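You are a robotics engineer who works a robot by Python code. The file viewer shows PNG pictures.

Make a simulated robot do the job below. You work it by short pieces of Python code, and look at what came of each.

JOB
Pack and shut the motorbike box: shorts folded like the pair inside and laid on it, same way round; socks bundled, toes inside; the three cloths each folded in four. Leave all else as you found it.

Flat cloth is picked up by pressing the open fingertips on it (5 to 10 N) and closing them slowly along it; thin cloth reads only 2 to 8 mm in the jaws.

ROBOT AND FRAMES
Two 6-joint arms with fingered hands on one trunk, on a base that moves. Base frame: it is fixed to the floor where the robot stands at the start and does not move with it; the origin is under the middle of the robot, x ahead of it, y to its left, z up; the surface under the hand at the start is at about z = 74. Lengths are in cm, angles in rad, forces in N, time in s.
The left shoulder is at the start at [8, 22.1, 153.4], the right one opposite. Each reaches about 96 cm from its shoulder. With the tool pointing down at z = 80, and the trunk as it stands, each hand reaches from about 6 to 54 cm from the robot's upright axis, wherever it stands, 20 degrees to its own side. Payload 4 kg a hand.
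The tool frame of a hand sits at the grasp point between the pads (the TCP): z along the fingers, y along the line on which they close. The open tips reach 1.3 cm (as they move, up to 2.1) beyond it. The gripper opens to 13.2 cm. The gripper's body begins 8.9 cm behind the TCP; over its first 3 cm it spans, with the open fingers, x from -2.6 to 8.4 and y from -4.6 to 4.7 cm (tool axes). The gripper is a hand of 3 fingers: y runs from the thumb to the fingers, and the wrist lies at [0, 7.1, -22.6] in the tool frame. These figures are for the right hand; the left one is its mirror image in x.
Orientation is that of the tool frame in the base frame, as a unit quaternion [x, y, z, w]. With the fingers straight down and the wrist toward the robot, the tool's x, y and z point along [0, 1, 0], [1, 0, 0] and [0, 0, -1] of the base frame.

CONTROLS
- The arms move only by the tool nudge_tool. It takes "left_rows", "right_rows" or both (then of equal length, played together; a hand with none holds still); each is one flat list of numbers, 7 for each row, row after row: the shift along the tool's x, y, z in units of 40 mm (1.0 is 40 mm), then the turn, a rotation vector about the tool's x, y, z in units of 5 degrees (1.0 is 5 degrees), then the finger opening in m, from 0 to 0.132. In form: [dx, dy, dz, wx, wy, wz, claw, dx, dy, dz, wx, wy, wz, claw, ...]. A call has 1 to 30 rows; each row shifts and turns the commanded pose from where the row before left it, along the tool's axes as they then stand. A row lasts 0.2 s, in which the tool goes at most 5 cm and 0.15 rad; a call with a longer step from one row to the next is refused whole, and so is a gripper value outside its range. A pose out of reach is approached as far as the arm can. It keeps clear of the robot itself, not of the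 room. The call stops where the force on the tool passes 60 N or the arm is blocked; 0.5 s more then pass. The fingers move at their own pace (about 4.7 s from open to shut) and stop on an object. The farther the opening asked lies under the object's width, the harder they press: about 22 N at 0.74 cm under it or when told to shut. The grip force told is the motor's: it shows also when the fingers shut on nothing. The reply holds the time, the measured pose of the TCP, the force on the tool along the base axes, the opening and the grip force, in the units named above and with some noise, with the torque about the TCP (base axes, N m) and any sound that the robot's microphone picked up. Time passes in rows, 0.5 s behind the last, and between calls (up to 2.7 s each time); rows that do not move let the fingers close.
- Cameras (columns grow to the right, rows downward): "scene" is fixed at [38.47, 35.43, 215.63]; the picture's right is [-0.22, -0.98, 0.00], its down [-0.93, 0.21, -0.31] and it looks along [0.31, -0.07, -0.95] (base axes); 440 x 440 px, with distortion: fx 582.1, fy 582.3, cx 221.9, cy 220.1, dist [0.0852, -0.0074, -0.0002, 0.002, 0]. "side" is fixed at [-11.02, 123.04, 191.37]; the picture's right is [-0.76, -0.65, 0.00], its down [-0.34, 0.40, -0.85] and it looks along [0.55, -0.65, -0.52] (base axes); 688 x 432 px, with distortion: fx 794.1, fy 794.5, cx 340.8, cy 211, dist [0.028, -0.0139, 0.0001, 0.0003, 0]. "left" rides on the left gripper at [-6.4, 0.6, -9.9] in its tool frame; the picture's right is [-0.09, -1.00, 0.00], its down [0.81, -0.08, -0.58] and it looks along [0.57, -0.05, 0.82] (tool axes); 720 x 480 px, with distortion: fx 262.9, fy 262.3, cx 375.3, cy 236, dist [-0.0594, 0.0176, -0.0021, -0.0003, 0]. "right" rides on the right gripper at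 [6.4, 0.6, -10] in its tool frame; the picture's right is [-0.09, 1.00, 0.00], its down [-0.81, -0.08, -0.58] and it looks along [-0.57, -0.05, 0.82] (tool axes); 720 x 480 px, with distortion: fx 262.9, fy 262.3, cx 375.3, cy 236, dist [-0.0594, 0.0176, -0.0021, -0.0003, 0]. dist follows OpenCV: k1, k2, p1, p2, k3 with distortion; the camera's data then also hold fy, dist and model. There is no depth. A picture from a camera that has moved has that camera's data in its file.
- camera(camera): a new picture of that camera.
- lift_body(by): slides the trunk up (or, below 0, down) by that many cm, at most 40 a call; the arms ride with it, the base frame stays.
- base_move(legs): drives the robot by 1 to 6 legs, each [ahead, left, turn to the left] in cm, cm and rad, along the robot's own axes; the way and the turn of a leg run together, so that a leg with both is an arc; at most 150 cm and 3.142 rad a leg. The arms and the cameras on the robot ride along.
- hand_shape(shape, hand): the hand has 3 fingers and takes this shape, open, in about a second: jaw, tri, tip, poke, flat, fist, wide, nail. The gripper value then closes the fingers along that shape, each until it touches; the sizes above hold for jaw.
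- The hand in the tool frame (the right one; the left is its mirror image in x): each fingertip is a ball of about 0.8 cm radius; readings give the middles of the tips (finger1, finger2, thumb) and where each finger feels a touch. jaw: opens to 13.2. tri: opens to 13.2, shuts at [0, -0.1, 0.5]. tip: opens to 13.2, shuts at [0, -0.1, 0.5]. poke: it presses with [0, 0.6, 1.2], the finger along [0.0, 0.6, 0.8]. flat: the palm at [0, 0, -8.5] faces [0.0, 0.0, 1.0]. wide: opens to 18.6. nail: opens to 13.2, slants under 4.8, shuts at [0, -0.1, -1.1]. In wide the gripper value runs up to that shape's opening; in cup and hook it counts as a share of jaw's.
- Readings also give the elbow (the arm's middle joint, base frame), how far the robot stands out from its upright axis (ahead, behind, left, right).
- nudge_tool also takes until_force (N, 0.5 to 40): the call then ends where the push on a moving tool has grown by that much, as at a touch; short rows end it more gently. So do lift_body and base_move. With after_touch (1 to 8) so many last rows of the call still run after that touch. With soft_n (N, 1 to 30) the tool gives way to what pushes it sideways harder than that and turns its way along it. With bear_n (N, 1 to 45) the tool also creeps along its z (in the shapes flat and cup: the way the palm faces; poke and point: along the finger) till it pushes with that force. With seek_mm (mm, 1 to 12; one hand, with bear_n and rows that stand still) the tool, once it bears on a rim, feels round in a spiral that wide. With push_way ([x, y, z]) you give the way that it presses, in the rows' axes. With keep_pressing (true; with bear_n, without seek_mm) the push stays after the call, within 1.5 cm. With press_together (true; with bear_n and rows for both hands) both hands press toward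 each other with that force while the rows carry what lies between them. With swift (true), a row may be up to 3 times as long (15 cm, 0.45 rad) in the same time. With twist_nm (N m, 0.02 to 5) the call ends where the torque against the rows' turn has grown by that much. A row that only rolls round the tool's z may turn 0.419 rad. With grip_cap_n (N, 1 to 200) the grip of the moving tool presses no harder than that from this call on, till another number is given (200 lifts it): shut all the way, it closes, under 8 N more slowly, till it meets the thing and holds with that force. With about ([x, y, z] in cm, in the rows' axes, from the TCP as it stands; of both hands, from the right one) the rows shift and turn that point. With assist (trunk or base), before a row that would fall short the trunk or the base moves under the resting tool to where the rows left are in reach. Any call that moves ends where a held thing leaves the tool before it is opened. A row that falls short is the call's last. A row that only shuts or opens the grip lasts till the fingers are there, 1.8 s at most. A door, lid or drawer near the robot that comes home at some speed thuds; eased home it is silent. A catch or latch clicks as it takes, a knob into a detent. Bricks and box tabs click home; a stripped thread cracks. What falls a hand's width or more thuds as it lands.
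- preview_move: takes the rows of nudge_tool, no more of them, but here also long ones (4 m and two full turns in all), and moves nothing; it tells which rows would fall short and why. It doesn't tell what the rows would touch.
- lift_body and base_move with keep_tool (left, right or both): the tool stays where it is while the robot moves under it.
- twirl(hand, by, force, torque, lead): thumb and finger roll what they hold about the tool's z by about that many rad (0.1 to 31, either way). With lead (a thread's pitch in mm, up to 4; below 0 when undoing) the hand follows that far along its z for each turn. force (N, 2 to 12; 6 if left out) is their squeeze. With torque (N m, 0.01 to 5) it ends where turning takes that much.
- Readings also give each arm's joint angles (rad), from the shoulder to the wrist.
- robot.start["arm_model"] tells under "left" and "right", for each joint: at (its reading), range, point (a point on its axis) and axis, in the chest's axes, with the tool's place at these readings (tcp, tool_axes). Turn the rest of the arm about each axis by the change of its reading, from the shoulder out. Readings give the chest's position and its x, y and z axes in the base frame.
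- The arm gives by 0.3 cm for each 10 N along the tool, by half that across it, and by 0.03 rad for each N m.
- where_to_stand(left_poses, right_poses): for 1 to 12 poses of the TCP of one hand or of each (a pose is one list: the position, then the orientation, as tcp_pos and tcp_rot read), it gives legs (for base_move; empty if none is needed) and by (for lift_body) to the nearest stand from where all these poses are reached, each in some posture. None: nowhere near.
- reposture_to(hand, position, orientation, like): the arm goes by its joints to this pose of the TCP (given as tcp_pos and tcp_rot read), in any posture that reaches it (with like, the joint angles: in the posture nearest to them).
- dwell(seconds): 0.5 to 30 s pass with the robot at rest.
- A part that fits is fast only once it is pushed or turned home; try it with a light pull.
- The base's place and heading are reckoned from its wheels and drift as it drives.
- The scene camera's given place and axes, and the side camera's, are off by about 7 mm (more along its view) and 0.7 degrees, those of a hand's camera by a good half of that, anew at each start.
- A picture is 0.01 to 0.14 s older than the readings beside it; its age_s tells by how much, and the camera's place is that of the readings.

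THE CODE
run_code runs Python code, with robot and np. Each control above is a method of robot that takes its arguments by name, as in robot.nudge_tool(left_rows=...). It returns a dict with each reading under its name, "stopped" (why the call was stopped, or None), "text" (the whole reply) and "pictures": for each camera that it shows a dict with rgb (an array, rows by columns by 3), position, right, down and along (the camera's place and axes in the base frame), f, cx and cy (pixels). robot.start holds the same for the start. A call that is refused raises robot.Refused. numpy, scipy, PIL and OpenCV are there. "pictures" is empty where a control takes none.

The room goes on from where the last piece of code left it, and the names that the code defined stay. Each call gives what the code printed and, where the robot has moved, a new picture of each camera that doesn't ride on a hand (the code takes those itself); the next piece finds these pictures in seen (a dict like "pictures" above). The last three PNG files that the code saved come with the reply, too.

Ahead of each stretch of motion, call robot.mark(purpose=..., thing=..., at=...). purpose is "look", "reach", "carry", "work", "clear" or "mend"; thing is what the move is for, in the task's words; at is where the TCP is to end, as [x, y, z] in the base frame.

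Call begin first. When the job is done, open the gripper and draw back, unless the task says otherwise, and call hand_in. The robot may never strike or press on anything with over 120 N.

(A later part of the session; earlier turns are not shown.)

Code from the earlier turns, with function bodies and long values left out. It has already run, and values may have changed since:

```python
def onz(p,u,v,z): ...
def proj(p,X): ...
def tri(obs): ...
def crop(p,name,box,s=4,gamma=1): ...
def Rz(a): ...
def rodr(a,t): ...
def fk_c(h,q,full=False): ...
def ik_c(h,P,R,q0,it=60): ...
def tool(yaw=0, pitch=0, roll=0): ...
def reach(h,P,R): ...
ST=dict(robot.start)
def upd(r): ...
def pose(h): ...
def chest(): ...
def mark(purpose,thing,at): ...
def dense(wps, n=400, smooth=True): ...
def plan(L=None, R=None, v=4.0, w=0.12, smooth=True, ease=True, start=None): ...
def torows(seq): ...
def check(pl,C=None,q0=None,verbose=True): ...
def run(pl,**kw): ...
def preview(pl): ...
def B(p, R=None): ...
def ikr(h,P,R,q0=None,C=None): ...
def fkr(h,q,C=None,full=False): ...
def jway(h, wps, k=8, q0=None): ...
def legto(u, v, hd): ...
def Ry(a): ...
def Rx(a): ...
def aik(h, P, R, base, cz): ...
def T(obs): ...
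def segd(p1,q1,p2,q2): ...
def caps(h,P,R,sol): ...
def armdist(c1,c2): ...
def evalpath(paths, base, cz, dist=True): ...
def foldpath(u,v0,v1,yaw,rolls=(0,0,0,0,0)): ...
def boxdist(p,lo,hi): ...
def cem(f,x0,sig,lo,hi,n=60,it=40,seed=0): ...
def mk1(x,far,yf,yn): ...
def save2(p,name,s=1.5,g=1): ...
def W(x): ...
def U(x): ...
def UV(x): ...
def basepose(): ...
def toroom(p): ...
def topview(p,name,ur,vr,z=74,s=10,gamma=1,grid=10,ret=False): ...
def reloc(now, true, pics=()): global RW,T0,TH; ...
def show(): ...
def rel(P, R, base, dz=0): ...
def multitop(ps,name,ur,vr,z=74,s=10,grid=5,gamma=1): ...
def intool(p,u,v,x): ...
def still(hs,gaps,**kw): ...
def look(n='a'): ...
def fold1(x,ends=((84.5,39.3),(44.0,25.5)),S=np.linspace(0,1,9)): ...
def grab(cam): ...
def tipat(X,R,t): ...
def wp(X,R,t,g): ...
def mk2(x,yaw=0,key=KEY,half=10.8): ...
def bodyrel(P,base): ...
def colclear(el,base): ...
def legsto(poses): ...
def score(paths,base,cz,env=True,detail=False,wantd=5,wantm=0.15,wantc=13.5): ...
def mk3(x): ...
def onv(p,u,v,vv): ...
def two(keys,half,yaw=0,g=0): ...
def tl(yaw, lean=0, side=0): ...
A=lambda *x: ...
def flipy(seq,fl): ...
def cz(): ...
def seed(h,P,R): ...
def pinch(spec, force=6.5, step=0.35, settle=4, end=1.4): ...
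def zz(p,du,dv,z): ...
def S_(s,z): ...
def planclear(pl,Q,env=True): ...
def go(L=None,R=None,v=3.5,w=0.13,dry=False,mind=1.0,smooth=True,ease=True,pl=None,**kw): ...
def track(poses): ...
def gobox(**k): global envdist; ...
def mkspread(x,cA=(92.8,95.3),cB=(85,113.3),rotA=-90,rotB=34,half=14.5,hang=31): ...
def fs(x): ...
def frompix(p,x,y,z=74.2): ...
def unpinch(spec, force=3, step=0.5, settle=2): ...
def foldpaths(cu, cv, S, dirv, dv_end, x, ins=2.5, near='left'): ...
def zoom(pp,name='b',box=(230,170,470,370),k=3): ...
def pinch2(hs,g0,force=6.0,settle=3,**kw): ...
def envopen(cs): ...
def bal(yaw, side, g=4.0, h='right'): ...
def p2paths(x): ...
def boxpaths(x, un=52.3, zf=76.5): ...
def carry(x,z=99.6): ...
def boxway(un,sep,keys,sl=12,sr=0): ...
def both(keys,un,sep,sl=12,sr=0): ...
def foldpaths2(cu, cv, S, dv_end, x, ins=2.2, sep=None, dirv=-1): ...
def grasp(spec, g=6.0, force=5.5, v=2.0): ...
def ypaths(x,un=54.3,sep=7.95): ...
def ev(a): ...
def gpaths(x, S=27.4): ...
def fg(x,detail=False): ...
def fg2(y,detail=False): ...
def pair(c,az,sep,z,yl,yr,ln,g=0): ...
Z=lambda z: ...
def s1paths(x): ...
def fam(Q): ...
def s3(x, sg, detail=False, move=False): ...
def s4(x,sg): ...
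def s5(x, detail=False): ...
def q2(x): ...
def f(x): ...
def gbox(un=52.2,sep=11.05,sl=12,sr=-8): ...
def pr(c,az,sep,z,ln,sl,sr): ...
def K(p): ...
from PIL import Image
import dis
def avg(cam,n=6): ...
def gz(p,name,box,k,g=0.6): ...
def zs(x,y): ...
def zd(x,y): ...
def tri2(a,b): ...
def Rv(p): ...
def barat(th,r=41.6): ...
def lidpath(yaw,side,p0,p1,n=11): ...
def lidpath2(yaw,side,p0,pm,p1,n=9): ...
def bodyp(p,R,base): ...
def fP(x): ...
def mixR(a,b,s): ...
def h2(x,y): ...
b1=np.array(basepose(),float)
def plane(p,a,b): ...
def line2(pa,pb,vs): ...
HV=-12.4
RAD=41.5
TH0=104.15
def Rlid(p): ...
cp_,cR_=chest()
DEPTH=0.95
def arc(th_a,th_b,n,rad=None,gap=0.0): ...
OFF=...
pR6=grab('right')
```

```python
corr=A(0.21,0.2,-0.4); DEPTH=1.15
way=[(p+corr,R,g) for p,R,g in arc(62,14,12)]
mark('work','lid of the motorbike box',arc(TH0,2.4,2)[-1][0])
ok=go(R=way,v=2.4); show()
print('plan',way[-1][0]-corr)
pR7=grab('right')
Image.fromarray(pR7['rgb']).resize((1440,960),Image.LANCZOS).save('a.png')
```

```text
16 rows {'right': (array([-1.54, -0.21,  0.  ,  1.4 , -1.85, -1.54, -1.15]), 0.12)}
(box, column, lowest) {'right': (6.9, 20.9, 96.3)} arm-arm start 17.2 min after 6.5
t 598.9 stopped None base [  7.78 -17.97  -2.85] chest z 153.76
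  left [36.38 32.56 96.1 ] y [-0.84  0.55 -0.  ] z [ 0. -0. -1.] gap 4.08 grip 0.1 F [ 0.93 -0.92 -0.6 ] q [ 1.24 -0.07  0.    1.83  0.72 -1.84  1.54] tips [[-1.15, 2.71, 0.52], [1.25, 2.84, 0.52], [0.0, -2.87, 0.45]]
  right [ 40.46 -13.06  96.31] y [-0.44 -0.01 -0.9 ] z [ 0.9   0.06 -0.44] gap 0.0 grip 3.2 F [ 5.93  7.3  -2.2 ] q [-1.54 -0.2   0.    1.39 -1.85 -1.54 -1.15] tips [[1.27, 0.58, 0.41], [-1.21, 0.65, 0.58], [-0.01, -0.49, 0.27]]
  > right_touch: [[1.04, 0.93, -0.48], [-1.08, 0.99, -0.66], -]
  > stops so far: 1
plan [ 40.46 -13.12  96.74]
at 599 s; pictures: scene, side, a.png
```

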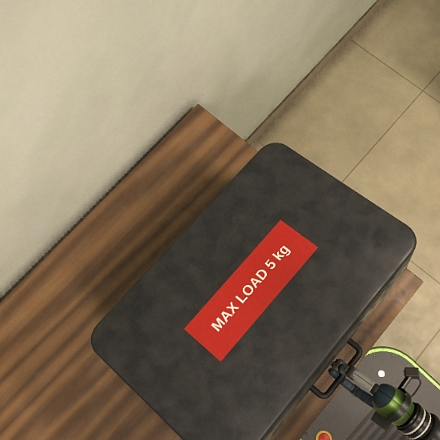

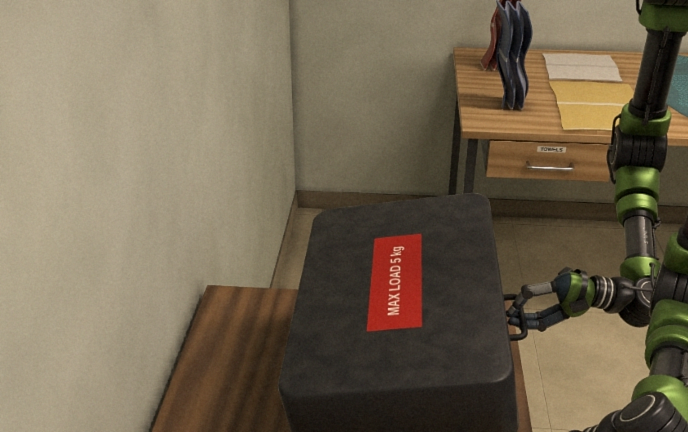

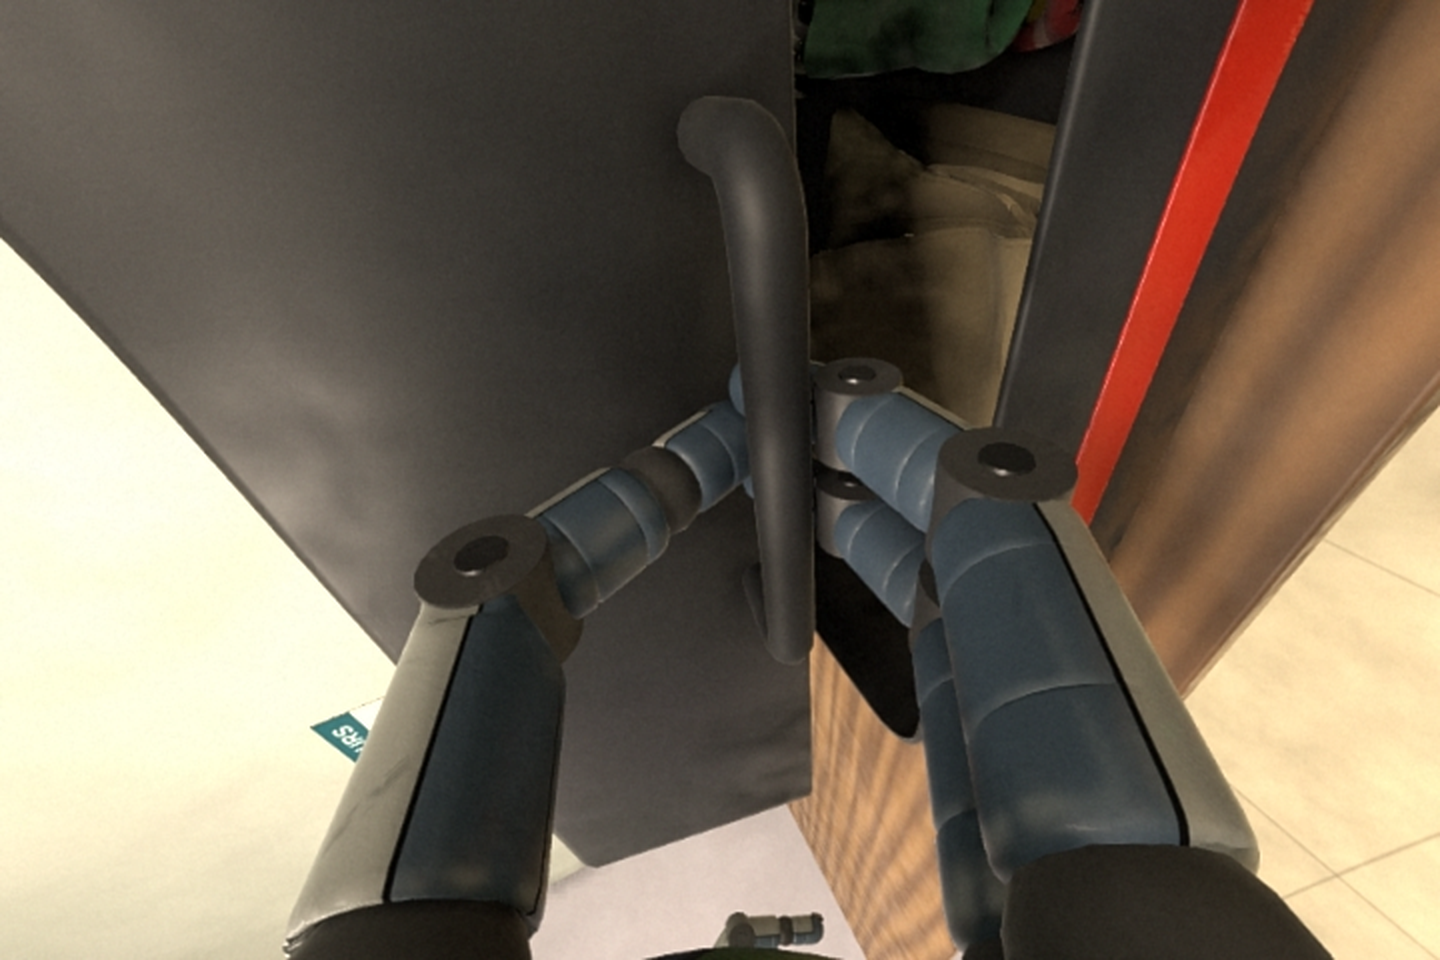

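```python
way=[(p+A(0.05,0.15,-0.4),R,g) for p,R,g in arc(14,0.3,6)]
mark('work','lid of the motorbike box',arc(TH0,2.4,2)[-1][0])
ok=go(R=way,v=0.6,until_force=11); show()
t=ST.get('text',''); print([l for l in t.split('\n') if not l.startswith(('left_','right_','chest'))])
pR8=grab('right')
Image.fromarray(pR8['rgb']).resize((1440,960),Image.LANCZOS).save('a.png')
```

```text
18 rows {'right': (array([-1.59,  0.17,  0.  ,  0.43, -1.87, -1.84, -0.61]), 0.11)}
(box, column, lowest) {'right': (-0.1, 18.2, 86.7)} arm-arm start 11.8 min after 12.1
STOPPED stopped in row 17 (right hand): the force on the tool changed by as much as was asked; the commanded pose now lies on the row's line, as far along as the tool got
t 603.3 stopped stopped in row 17 (right hand): the force on the tool changed by as much as was asked; the commanded pose now lies on the row's line, as far along as the tool got base [  7.78 -17.97  -2.85] chest z 153.74
  left [36.37 32.5  96.09] y [-0.84  0.55 -0.  ] z [ 0. -0. -1.] gap 4.08 grip 0.0 F [ 0.76 -0.65 -0.6 ] q [ 1.24 -0.07  0.    1.83  0.72 -1.84  1.54] tips [[-1.15, 2.71, 0.52], [1.25, 2.84, 0.52], [0.0, -2.87, 0.45]]
  right [ 39.41 -12.89  88.35] y [-0.32  0.   -0.95] z [ 0.94  0.08 -0.32] gap 0.0 grip 14.1 F [7.92 4.69 4.4 ] q [-1.59  0.04  0.    0.71 -1.9  -1.78 -0.74] tips [[1.19, 0.12, 0.36], [-1.23, 0.03, 0.42], [-0.05, -0.39, 0.23]]
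  > stops so far: 1
  > stopped in row 17 (right hand): the force on the tool changed by as much as was asked; the commanded pose now lies on the row's line, as far along as the tool got
['clock: 603.3', "right joints allow a turn about the tool's z of: [4.189, -1.745]", 'trunk travel left (down, up): [-79.0, 5.0]', 'robot x, y, heading: [20.73, -6.92, 0.654]', 'stands out: [33.0, 29.0, 62.0, 29.0]', 'stops so far: 1', "stopped in row 17 (right hand): the force on the tool changed by as much as was asked; the commanded pose now lies on the row's line, as far along as the tool got"]
at 603 s; pictures: scene, side, a.png
```

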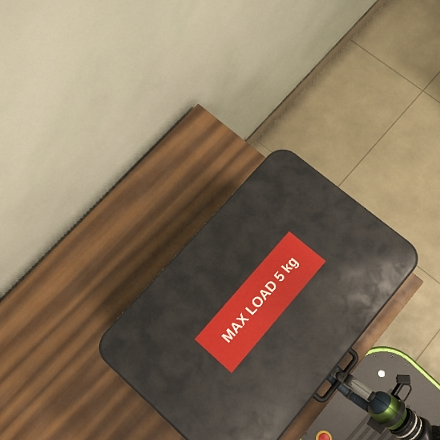

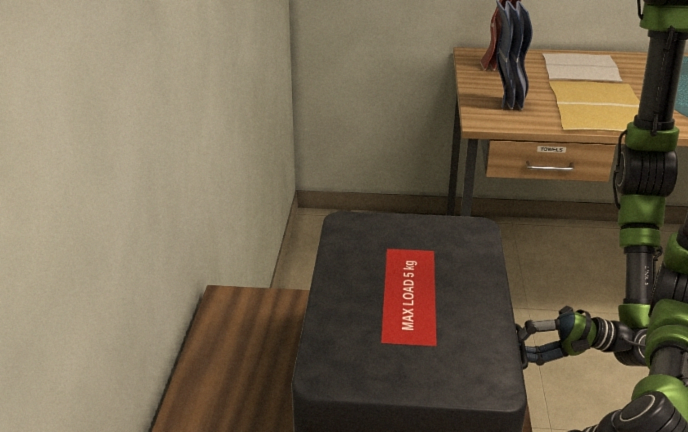

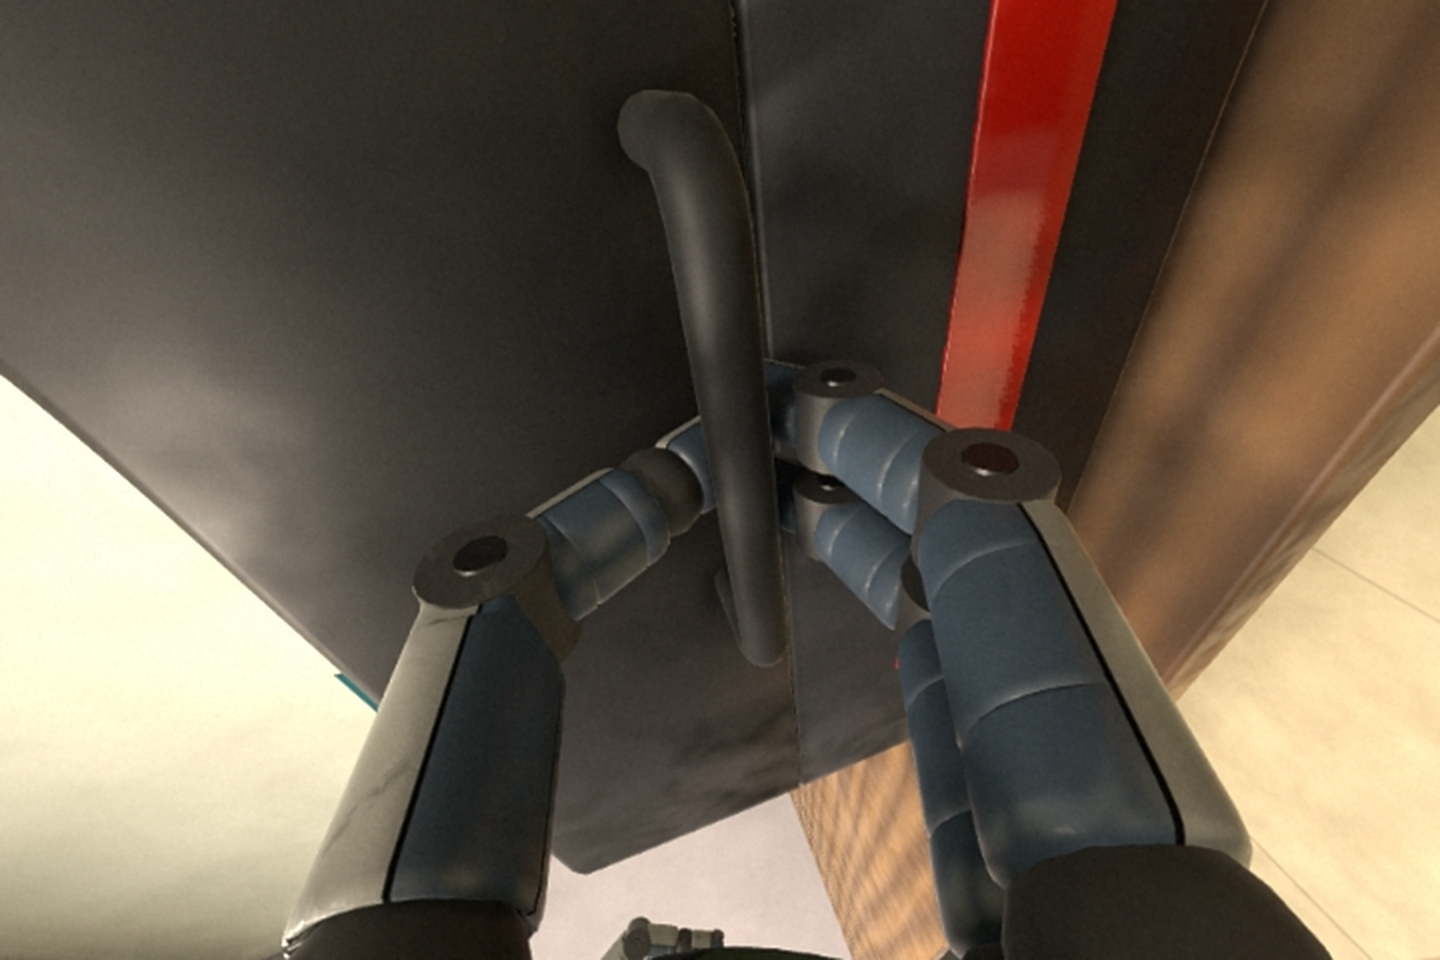

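```python
im=np.clip(255*(pR8['rgb']/255.)**0.55,0,255).astype(np.uint8)
Image.fromarray(im[0:160,300:440]).resize((840,960),Image.BICUBIC).save('z1.png')
Image.fromarray(im[300:450,330:480]).resize((900,900),Image.BICUBIC).save('z2.png')
Pn,Rn=pose('right')
P1=Pn+Rn@np.array([0,-0.3,-0.3])
back=[(P1-Rn[:,2]*3.5,Rn,3.0),(A(31.5,-14,93.5),Rlid(62),4.5),(A(27.5,-16,98),Rlid(52),6)]
go(R=back,dry=True,v=2.5)
```

```text
8 rows {'right': (array([-1.87, -0.31,  0.  ,  1.69, -1.54, -1.91, -1.35]), 0.19)}
(box, column, lowest) {'right': (0.3, 18.8, 88.4)} arm-arm start 18.6 min after 11.7
NOT RUN, short: [('right', 5, 0.8, 0.03), ('right', 6, 2.3, 0.08), ('right', 7, 3.6, 0.13), ('right', 8, 4.2, 0.15)]
at 603 s; pictures: z1.png, z2.png
```

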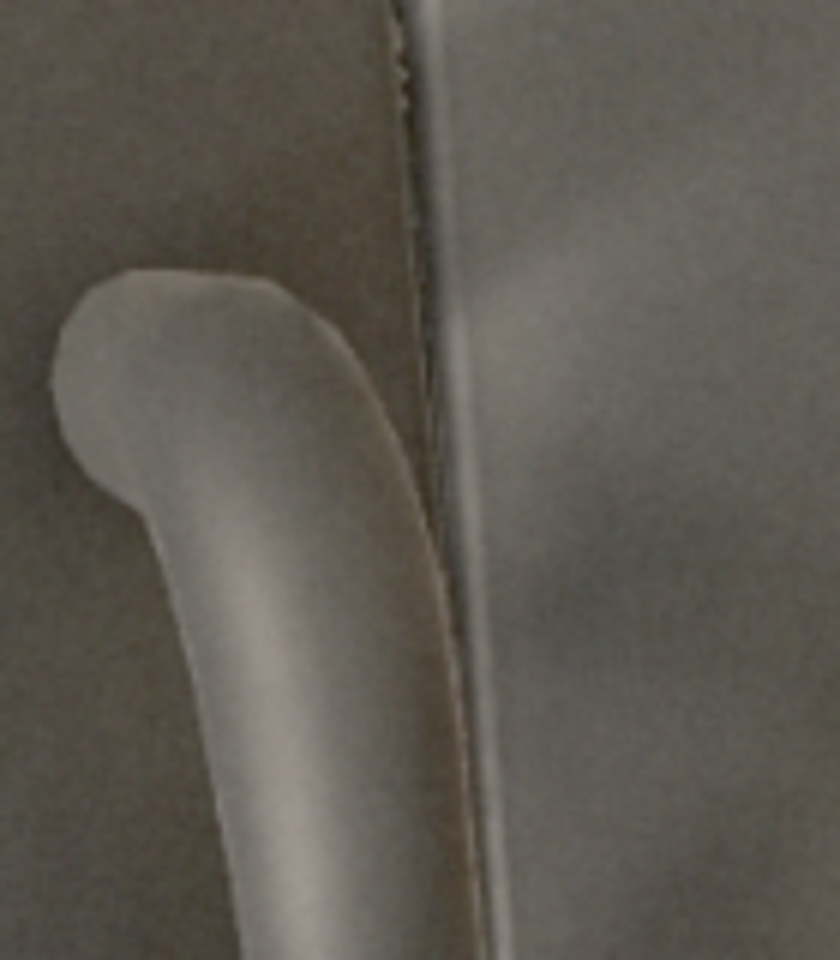

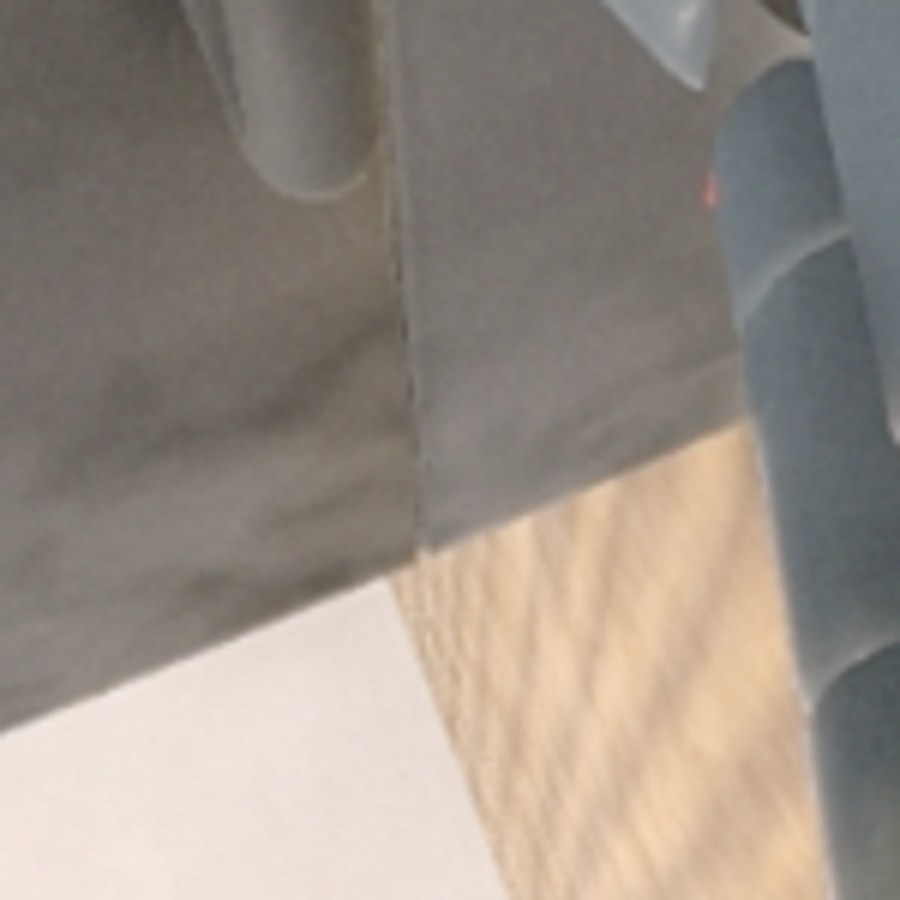

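```python
for mid,end in (((A(32.5,-12,93),58),(A(28,-10,97),40)),((A(32.5,-12.5,92.5),56),(A(27,-12,95),32)),((A(32.5,-11.5,94),60),(A(28,-8,100),45))):
    back=[(P1-Rn[:,2]*3.2,Rn,3.0),(mid[0],Rlid(mid[1]),4.5),(end[0],Rlid(end[1]),6)]
    go(R=back,dry=True,v=2.5)
    d=score({'right':[b[:2] for b in back]},b1,cz(),env=False,detail=True); print(np.round(d[1],2),np.array(d[4]['right']))
```

```text
8 rows {'right': (array([-1.85, -0.2 ,  0.  ,  1.7 , -1.38, -1.73, -1.43]), 0.22)}
(box, column, lowest) {'right': (0.3, 18.8, 88.4)} arm-arm start 18.6 min after 6.0
0.02 [[-1.71 -0.04  0.    0.88 -1.84 -1.83 -0.86]
 [-1.81 -0.18  0.    1.35 -1.65 -1.75 -1.16]
 [-1.84 -0.22  0.    1.72 -1.38 -1.72 -1.43]]
8 rows {'right': (array([-1.83, -0.26,  0.  ,  1.77, -1.24, -1.7 , -1.42]), 0.26)}
(box, column, lowest) {'right': (0.3, 18.8, 88.4)} arm-arm start 18.6 min after 7.6
0.04 [[-1.71 -0.04  0.    0.88 -1.84 -1.83 -0.86]
 [-1.8  -0.2   0.    1.37 -1.62 -1.73 -1.16]
 [-1.82 -0.28  0.    1.79 -1.25 -1.69 -1.42]]
9 rows {'right': (array([-1.87, -0.15,  0.  ,  1.69, -1.47, -1.76, -1.48]), 0.21)}
(box, column, lowest) {'right': (0.3, 18.8, 88.4)} arm-arm start 18.6 min after 3.4
0.0 [[-1.71 -0.04  0.    0.88 -1.84 -1.83 -0.86]
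 [-1.81 -0.17  0.    1.34 -1.68 -1.76 -1.17]
 [-1.86 -0.17  0.    1.71 -1.48 -1.75 -1.49]]
at 603 s; pictures: none, as the robot has not moved
```

```python
mark('clear','lid handle of the motorbike box',A(27.5,-12.5,95))
ok=go(R=[(P1,Rn,2.7)],v=0.12,ease=False); show()
if ok and ST['right_finger_gap']<2.3:
    upd(robot.nudge_tool(right_rows=[0,0,0,0,0,0,0.027])); show()
if ST['right_finger_gap']>=2.2:
    Pq,Rq=pose('right')
    back=[(Pq-Rq[:,2]*3.2,Rq,3.0),(A(32.7,-12.7,92.5),Rlid(54),4.5),(A(27.5,-12.5,95),Rlid(30),6.5)]
    ok=go(R=back,v=2.5); show()
t=ST.get('text',''); print([l for l in t.split('\n') if not l.startswith(('left_','right_','chest'))])
pR9=grab('right'); pL9=grab('left')
Image.fromarray(np.clip(255*(pR9['rgb']/255.)**0.7,0,255).astype(np.uint8)).resize((1440,960),Image.LANCZOS).save('a.png')
Image.fromarray(np.clip(255*(pL9['rgb']/255.)**0.7,0,255).astype(np.uint8)).resize((1440,960),Image.LANCZOS).save('b.png')
```

```text
4 rows {'right': (array([-1.6 ,  0.02,  0.  ,  0.77, -1.9 , -1.77, -0.78]), 0.01)}
(box, column, lowest) {'right': (0.3, 18.8, 88.4)} arm-arm start 18.6 min after 18.6
t 605.2 stopped None base [  7.78 -17.97  -2.85] chest z 153.76
  left [36.28 32.54 96.12] y [-0.84  0.55 -0.  ] z [ 0. -0. -1.] gap 4.08 grip 0.1 F [ 1.01 -0.2  -0.7 ] q [ 1.24 -0.07  0.    1.83  0.72 -1.84  1.54] tips [[-1.15, 2.71, 0.52], [1.25, 2.84, 0.52], [0.0, -2.87, 0.45]]
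  right [ 38.95 -13.03  88.71] y [-0.32 -0.   -0.95] z [ 0.94  0.08 -0.32] gap 2.62 grip 0.1 F [1.31 4.79 2.8 ] q [-1.6   0.03  0.    0.74 -1.89 -1.78 -0.76] tips [[1.2, 2.27, 0.52], [-1.16, 2.15, 0.49], [-0.02, -2.18, 0.41]]
  > right_touch: [-, -, [0.49, -2.39, 1.51]]
  > stops so far: 1
8 rows {'right': (array([-1.79, -0.28,  0.  ,  1.8 , -1.21, -1.66, -1.44]), 0.25)}
(box, column, lowest) {'right': (0.9, 18.8, 88.7)} arm-arm start 18.7 min after 7.5
t 607.4 stopped None base [  7.78 -17.97  -2.85] chest z 153.76
  left [36.31 32.51 96.13] y [-0.84  0.55 -0.  ] z [ 0. -0. -1.] gap 4.08 grip 0.0 F [ 1.17 -0.47 -0.6 ] q [ 1.24 -0.07  0.    1.83  0.72 -1.84  1.54] tips [[-1.15, 2.71, 0.52], [1.25, 2.84, 0.52], [0.0, -2.87, 0.45]]
  right [ 27.67 -12.51  94.98] y [-0.86 -0.01 -0.5 ] z [ 0.5   0.05 -0.86] gap 6.53 grip 0.1 F [2.01 2.36 2.  ] q [-1.79 -0.28  0.    1.79 -1.22 -1.67 -1.43] tips [[1.28, 4.12, 0.6], [-1.19, 3.99, 0.61], [-0.01, -4.17, 0.5]]
  > stops so far: 1
['clock: 607.4', "right joints allow a turn about the tool's z of: [0.524, -1.396]", 'trunk travel left (down, up): [-79.0, 5.0]', 'robot x, y, heading: [20.73, -6.92, 0.654]', 'stands out: [32.0, 29.0, 62.0, 35.0]', 'stops so far: 1']
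at 607 s; pictures: scene, side, a.png, b.png
```

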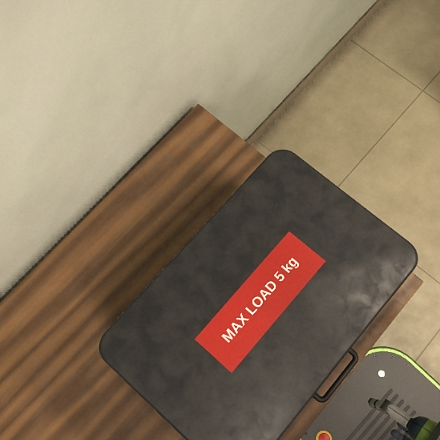

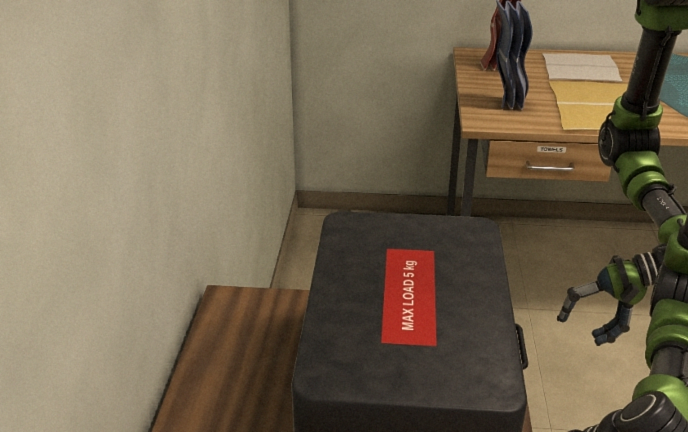

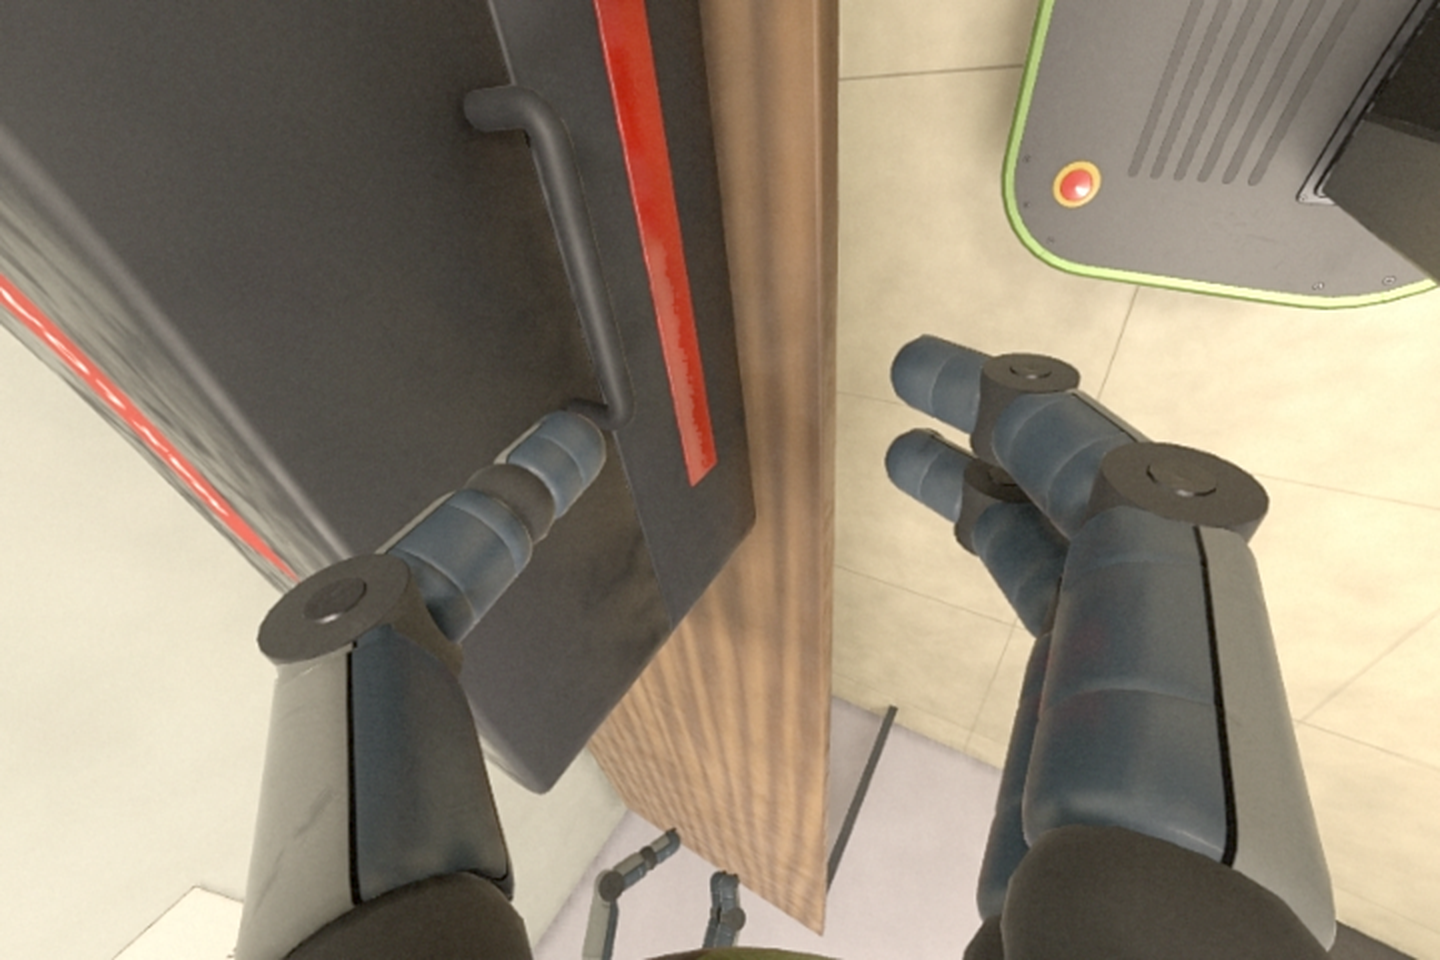

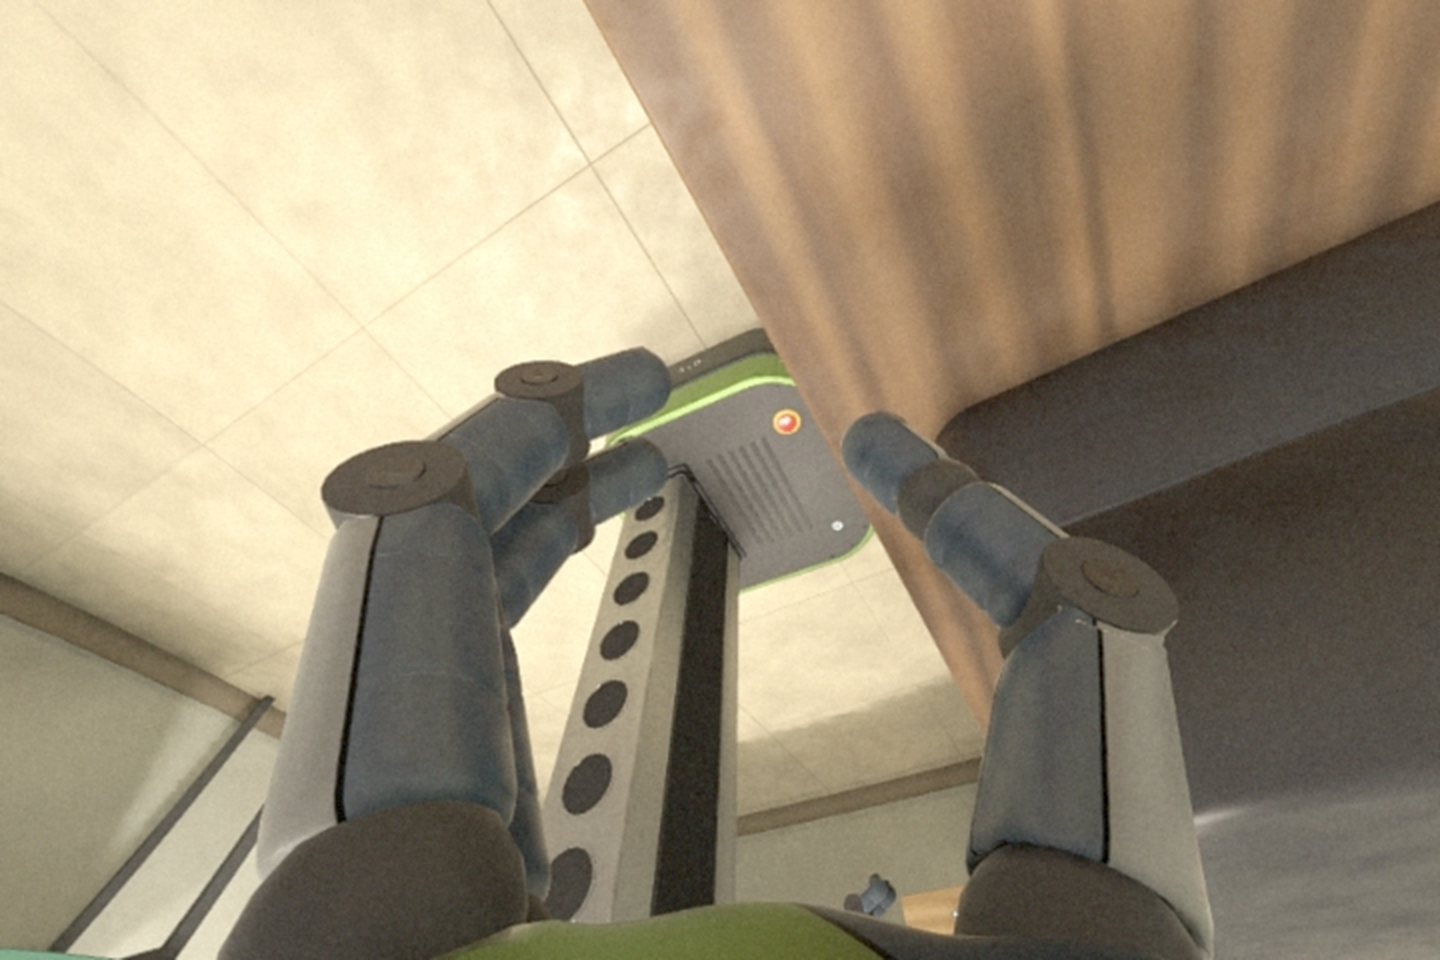

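Request:
hand_in()

```text
Handed in.
```

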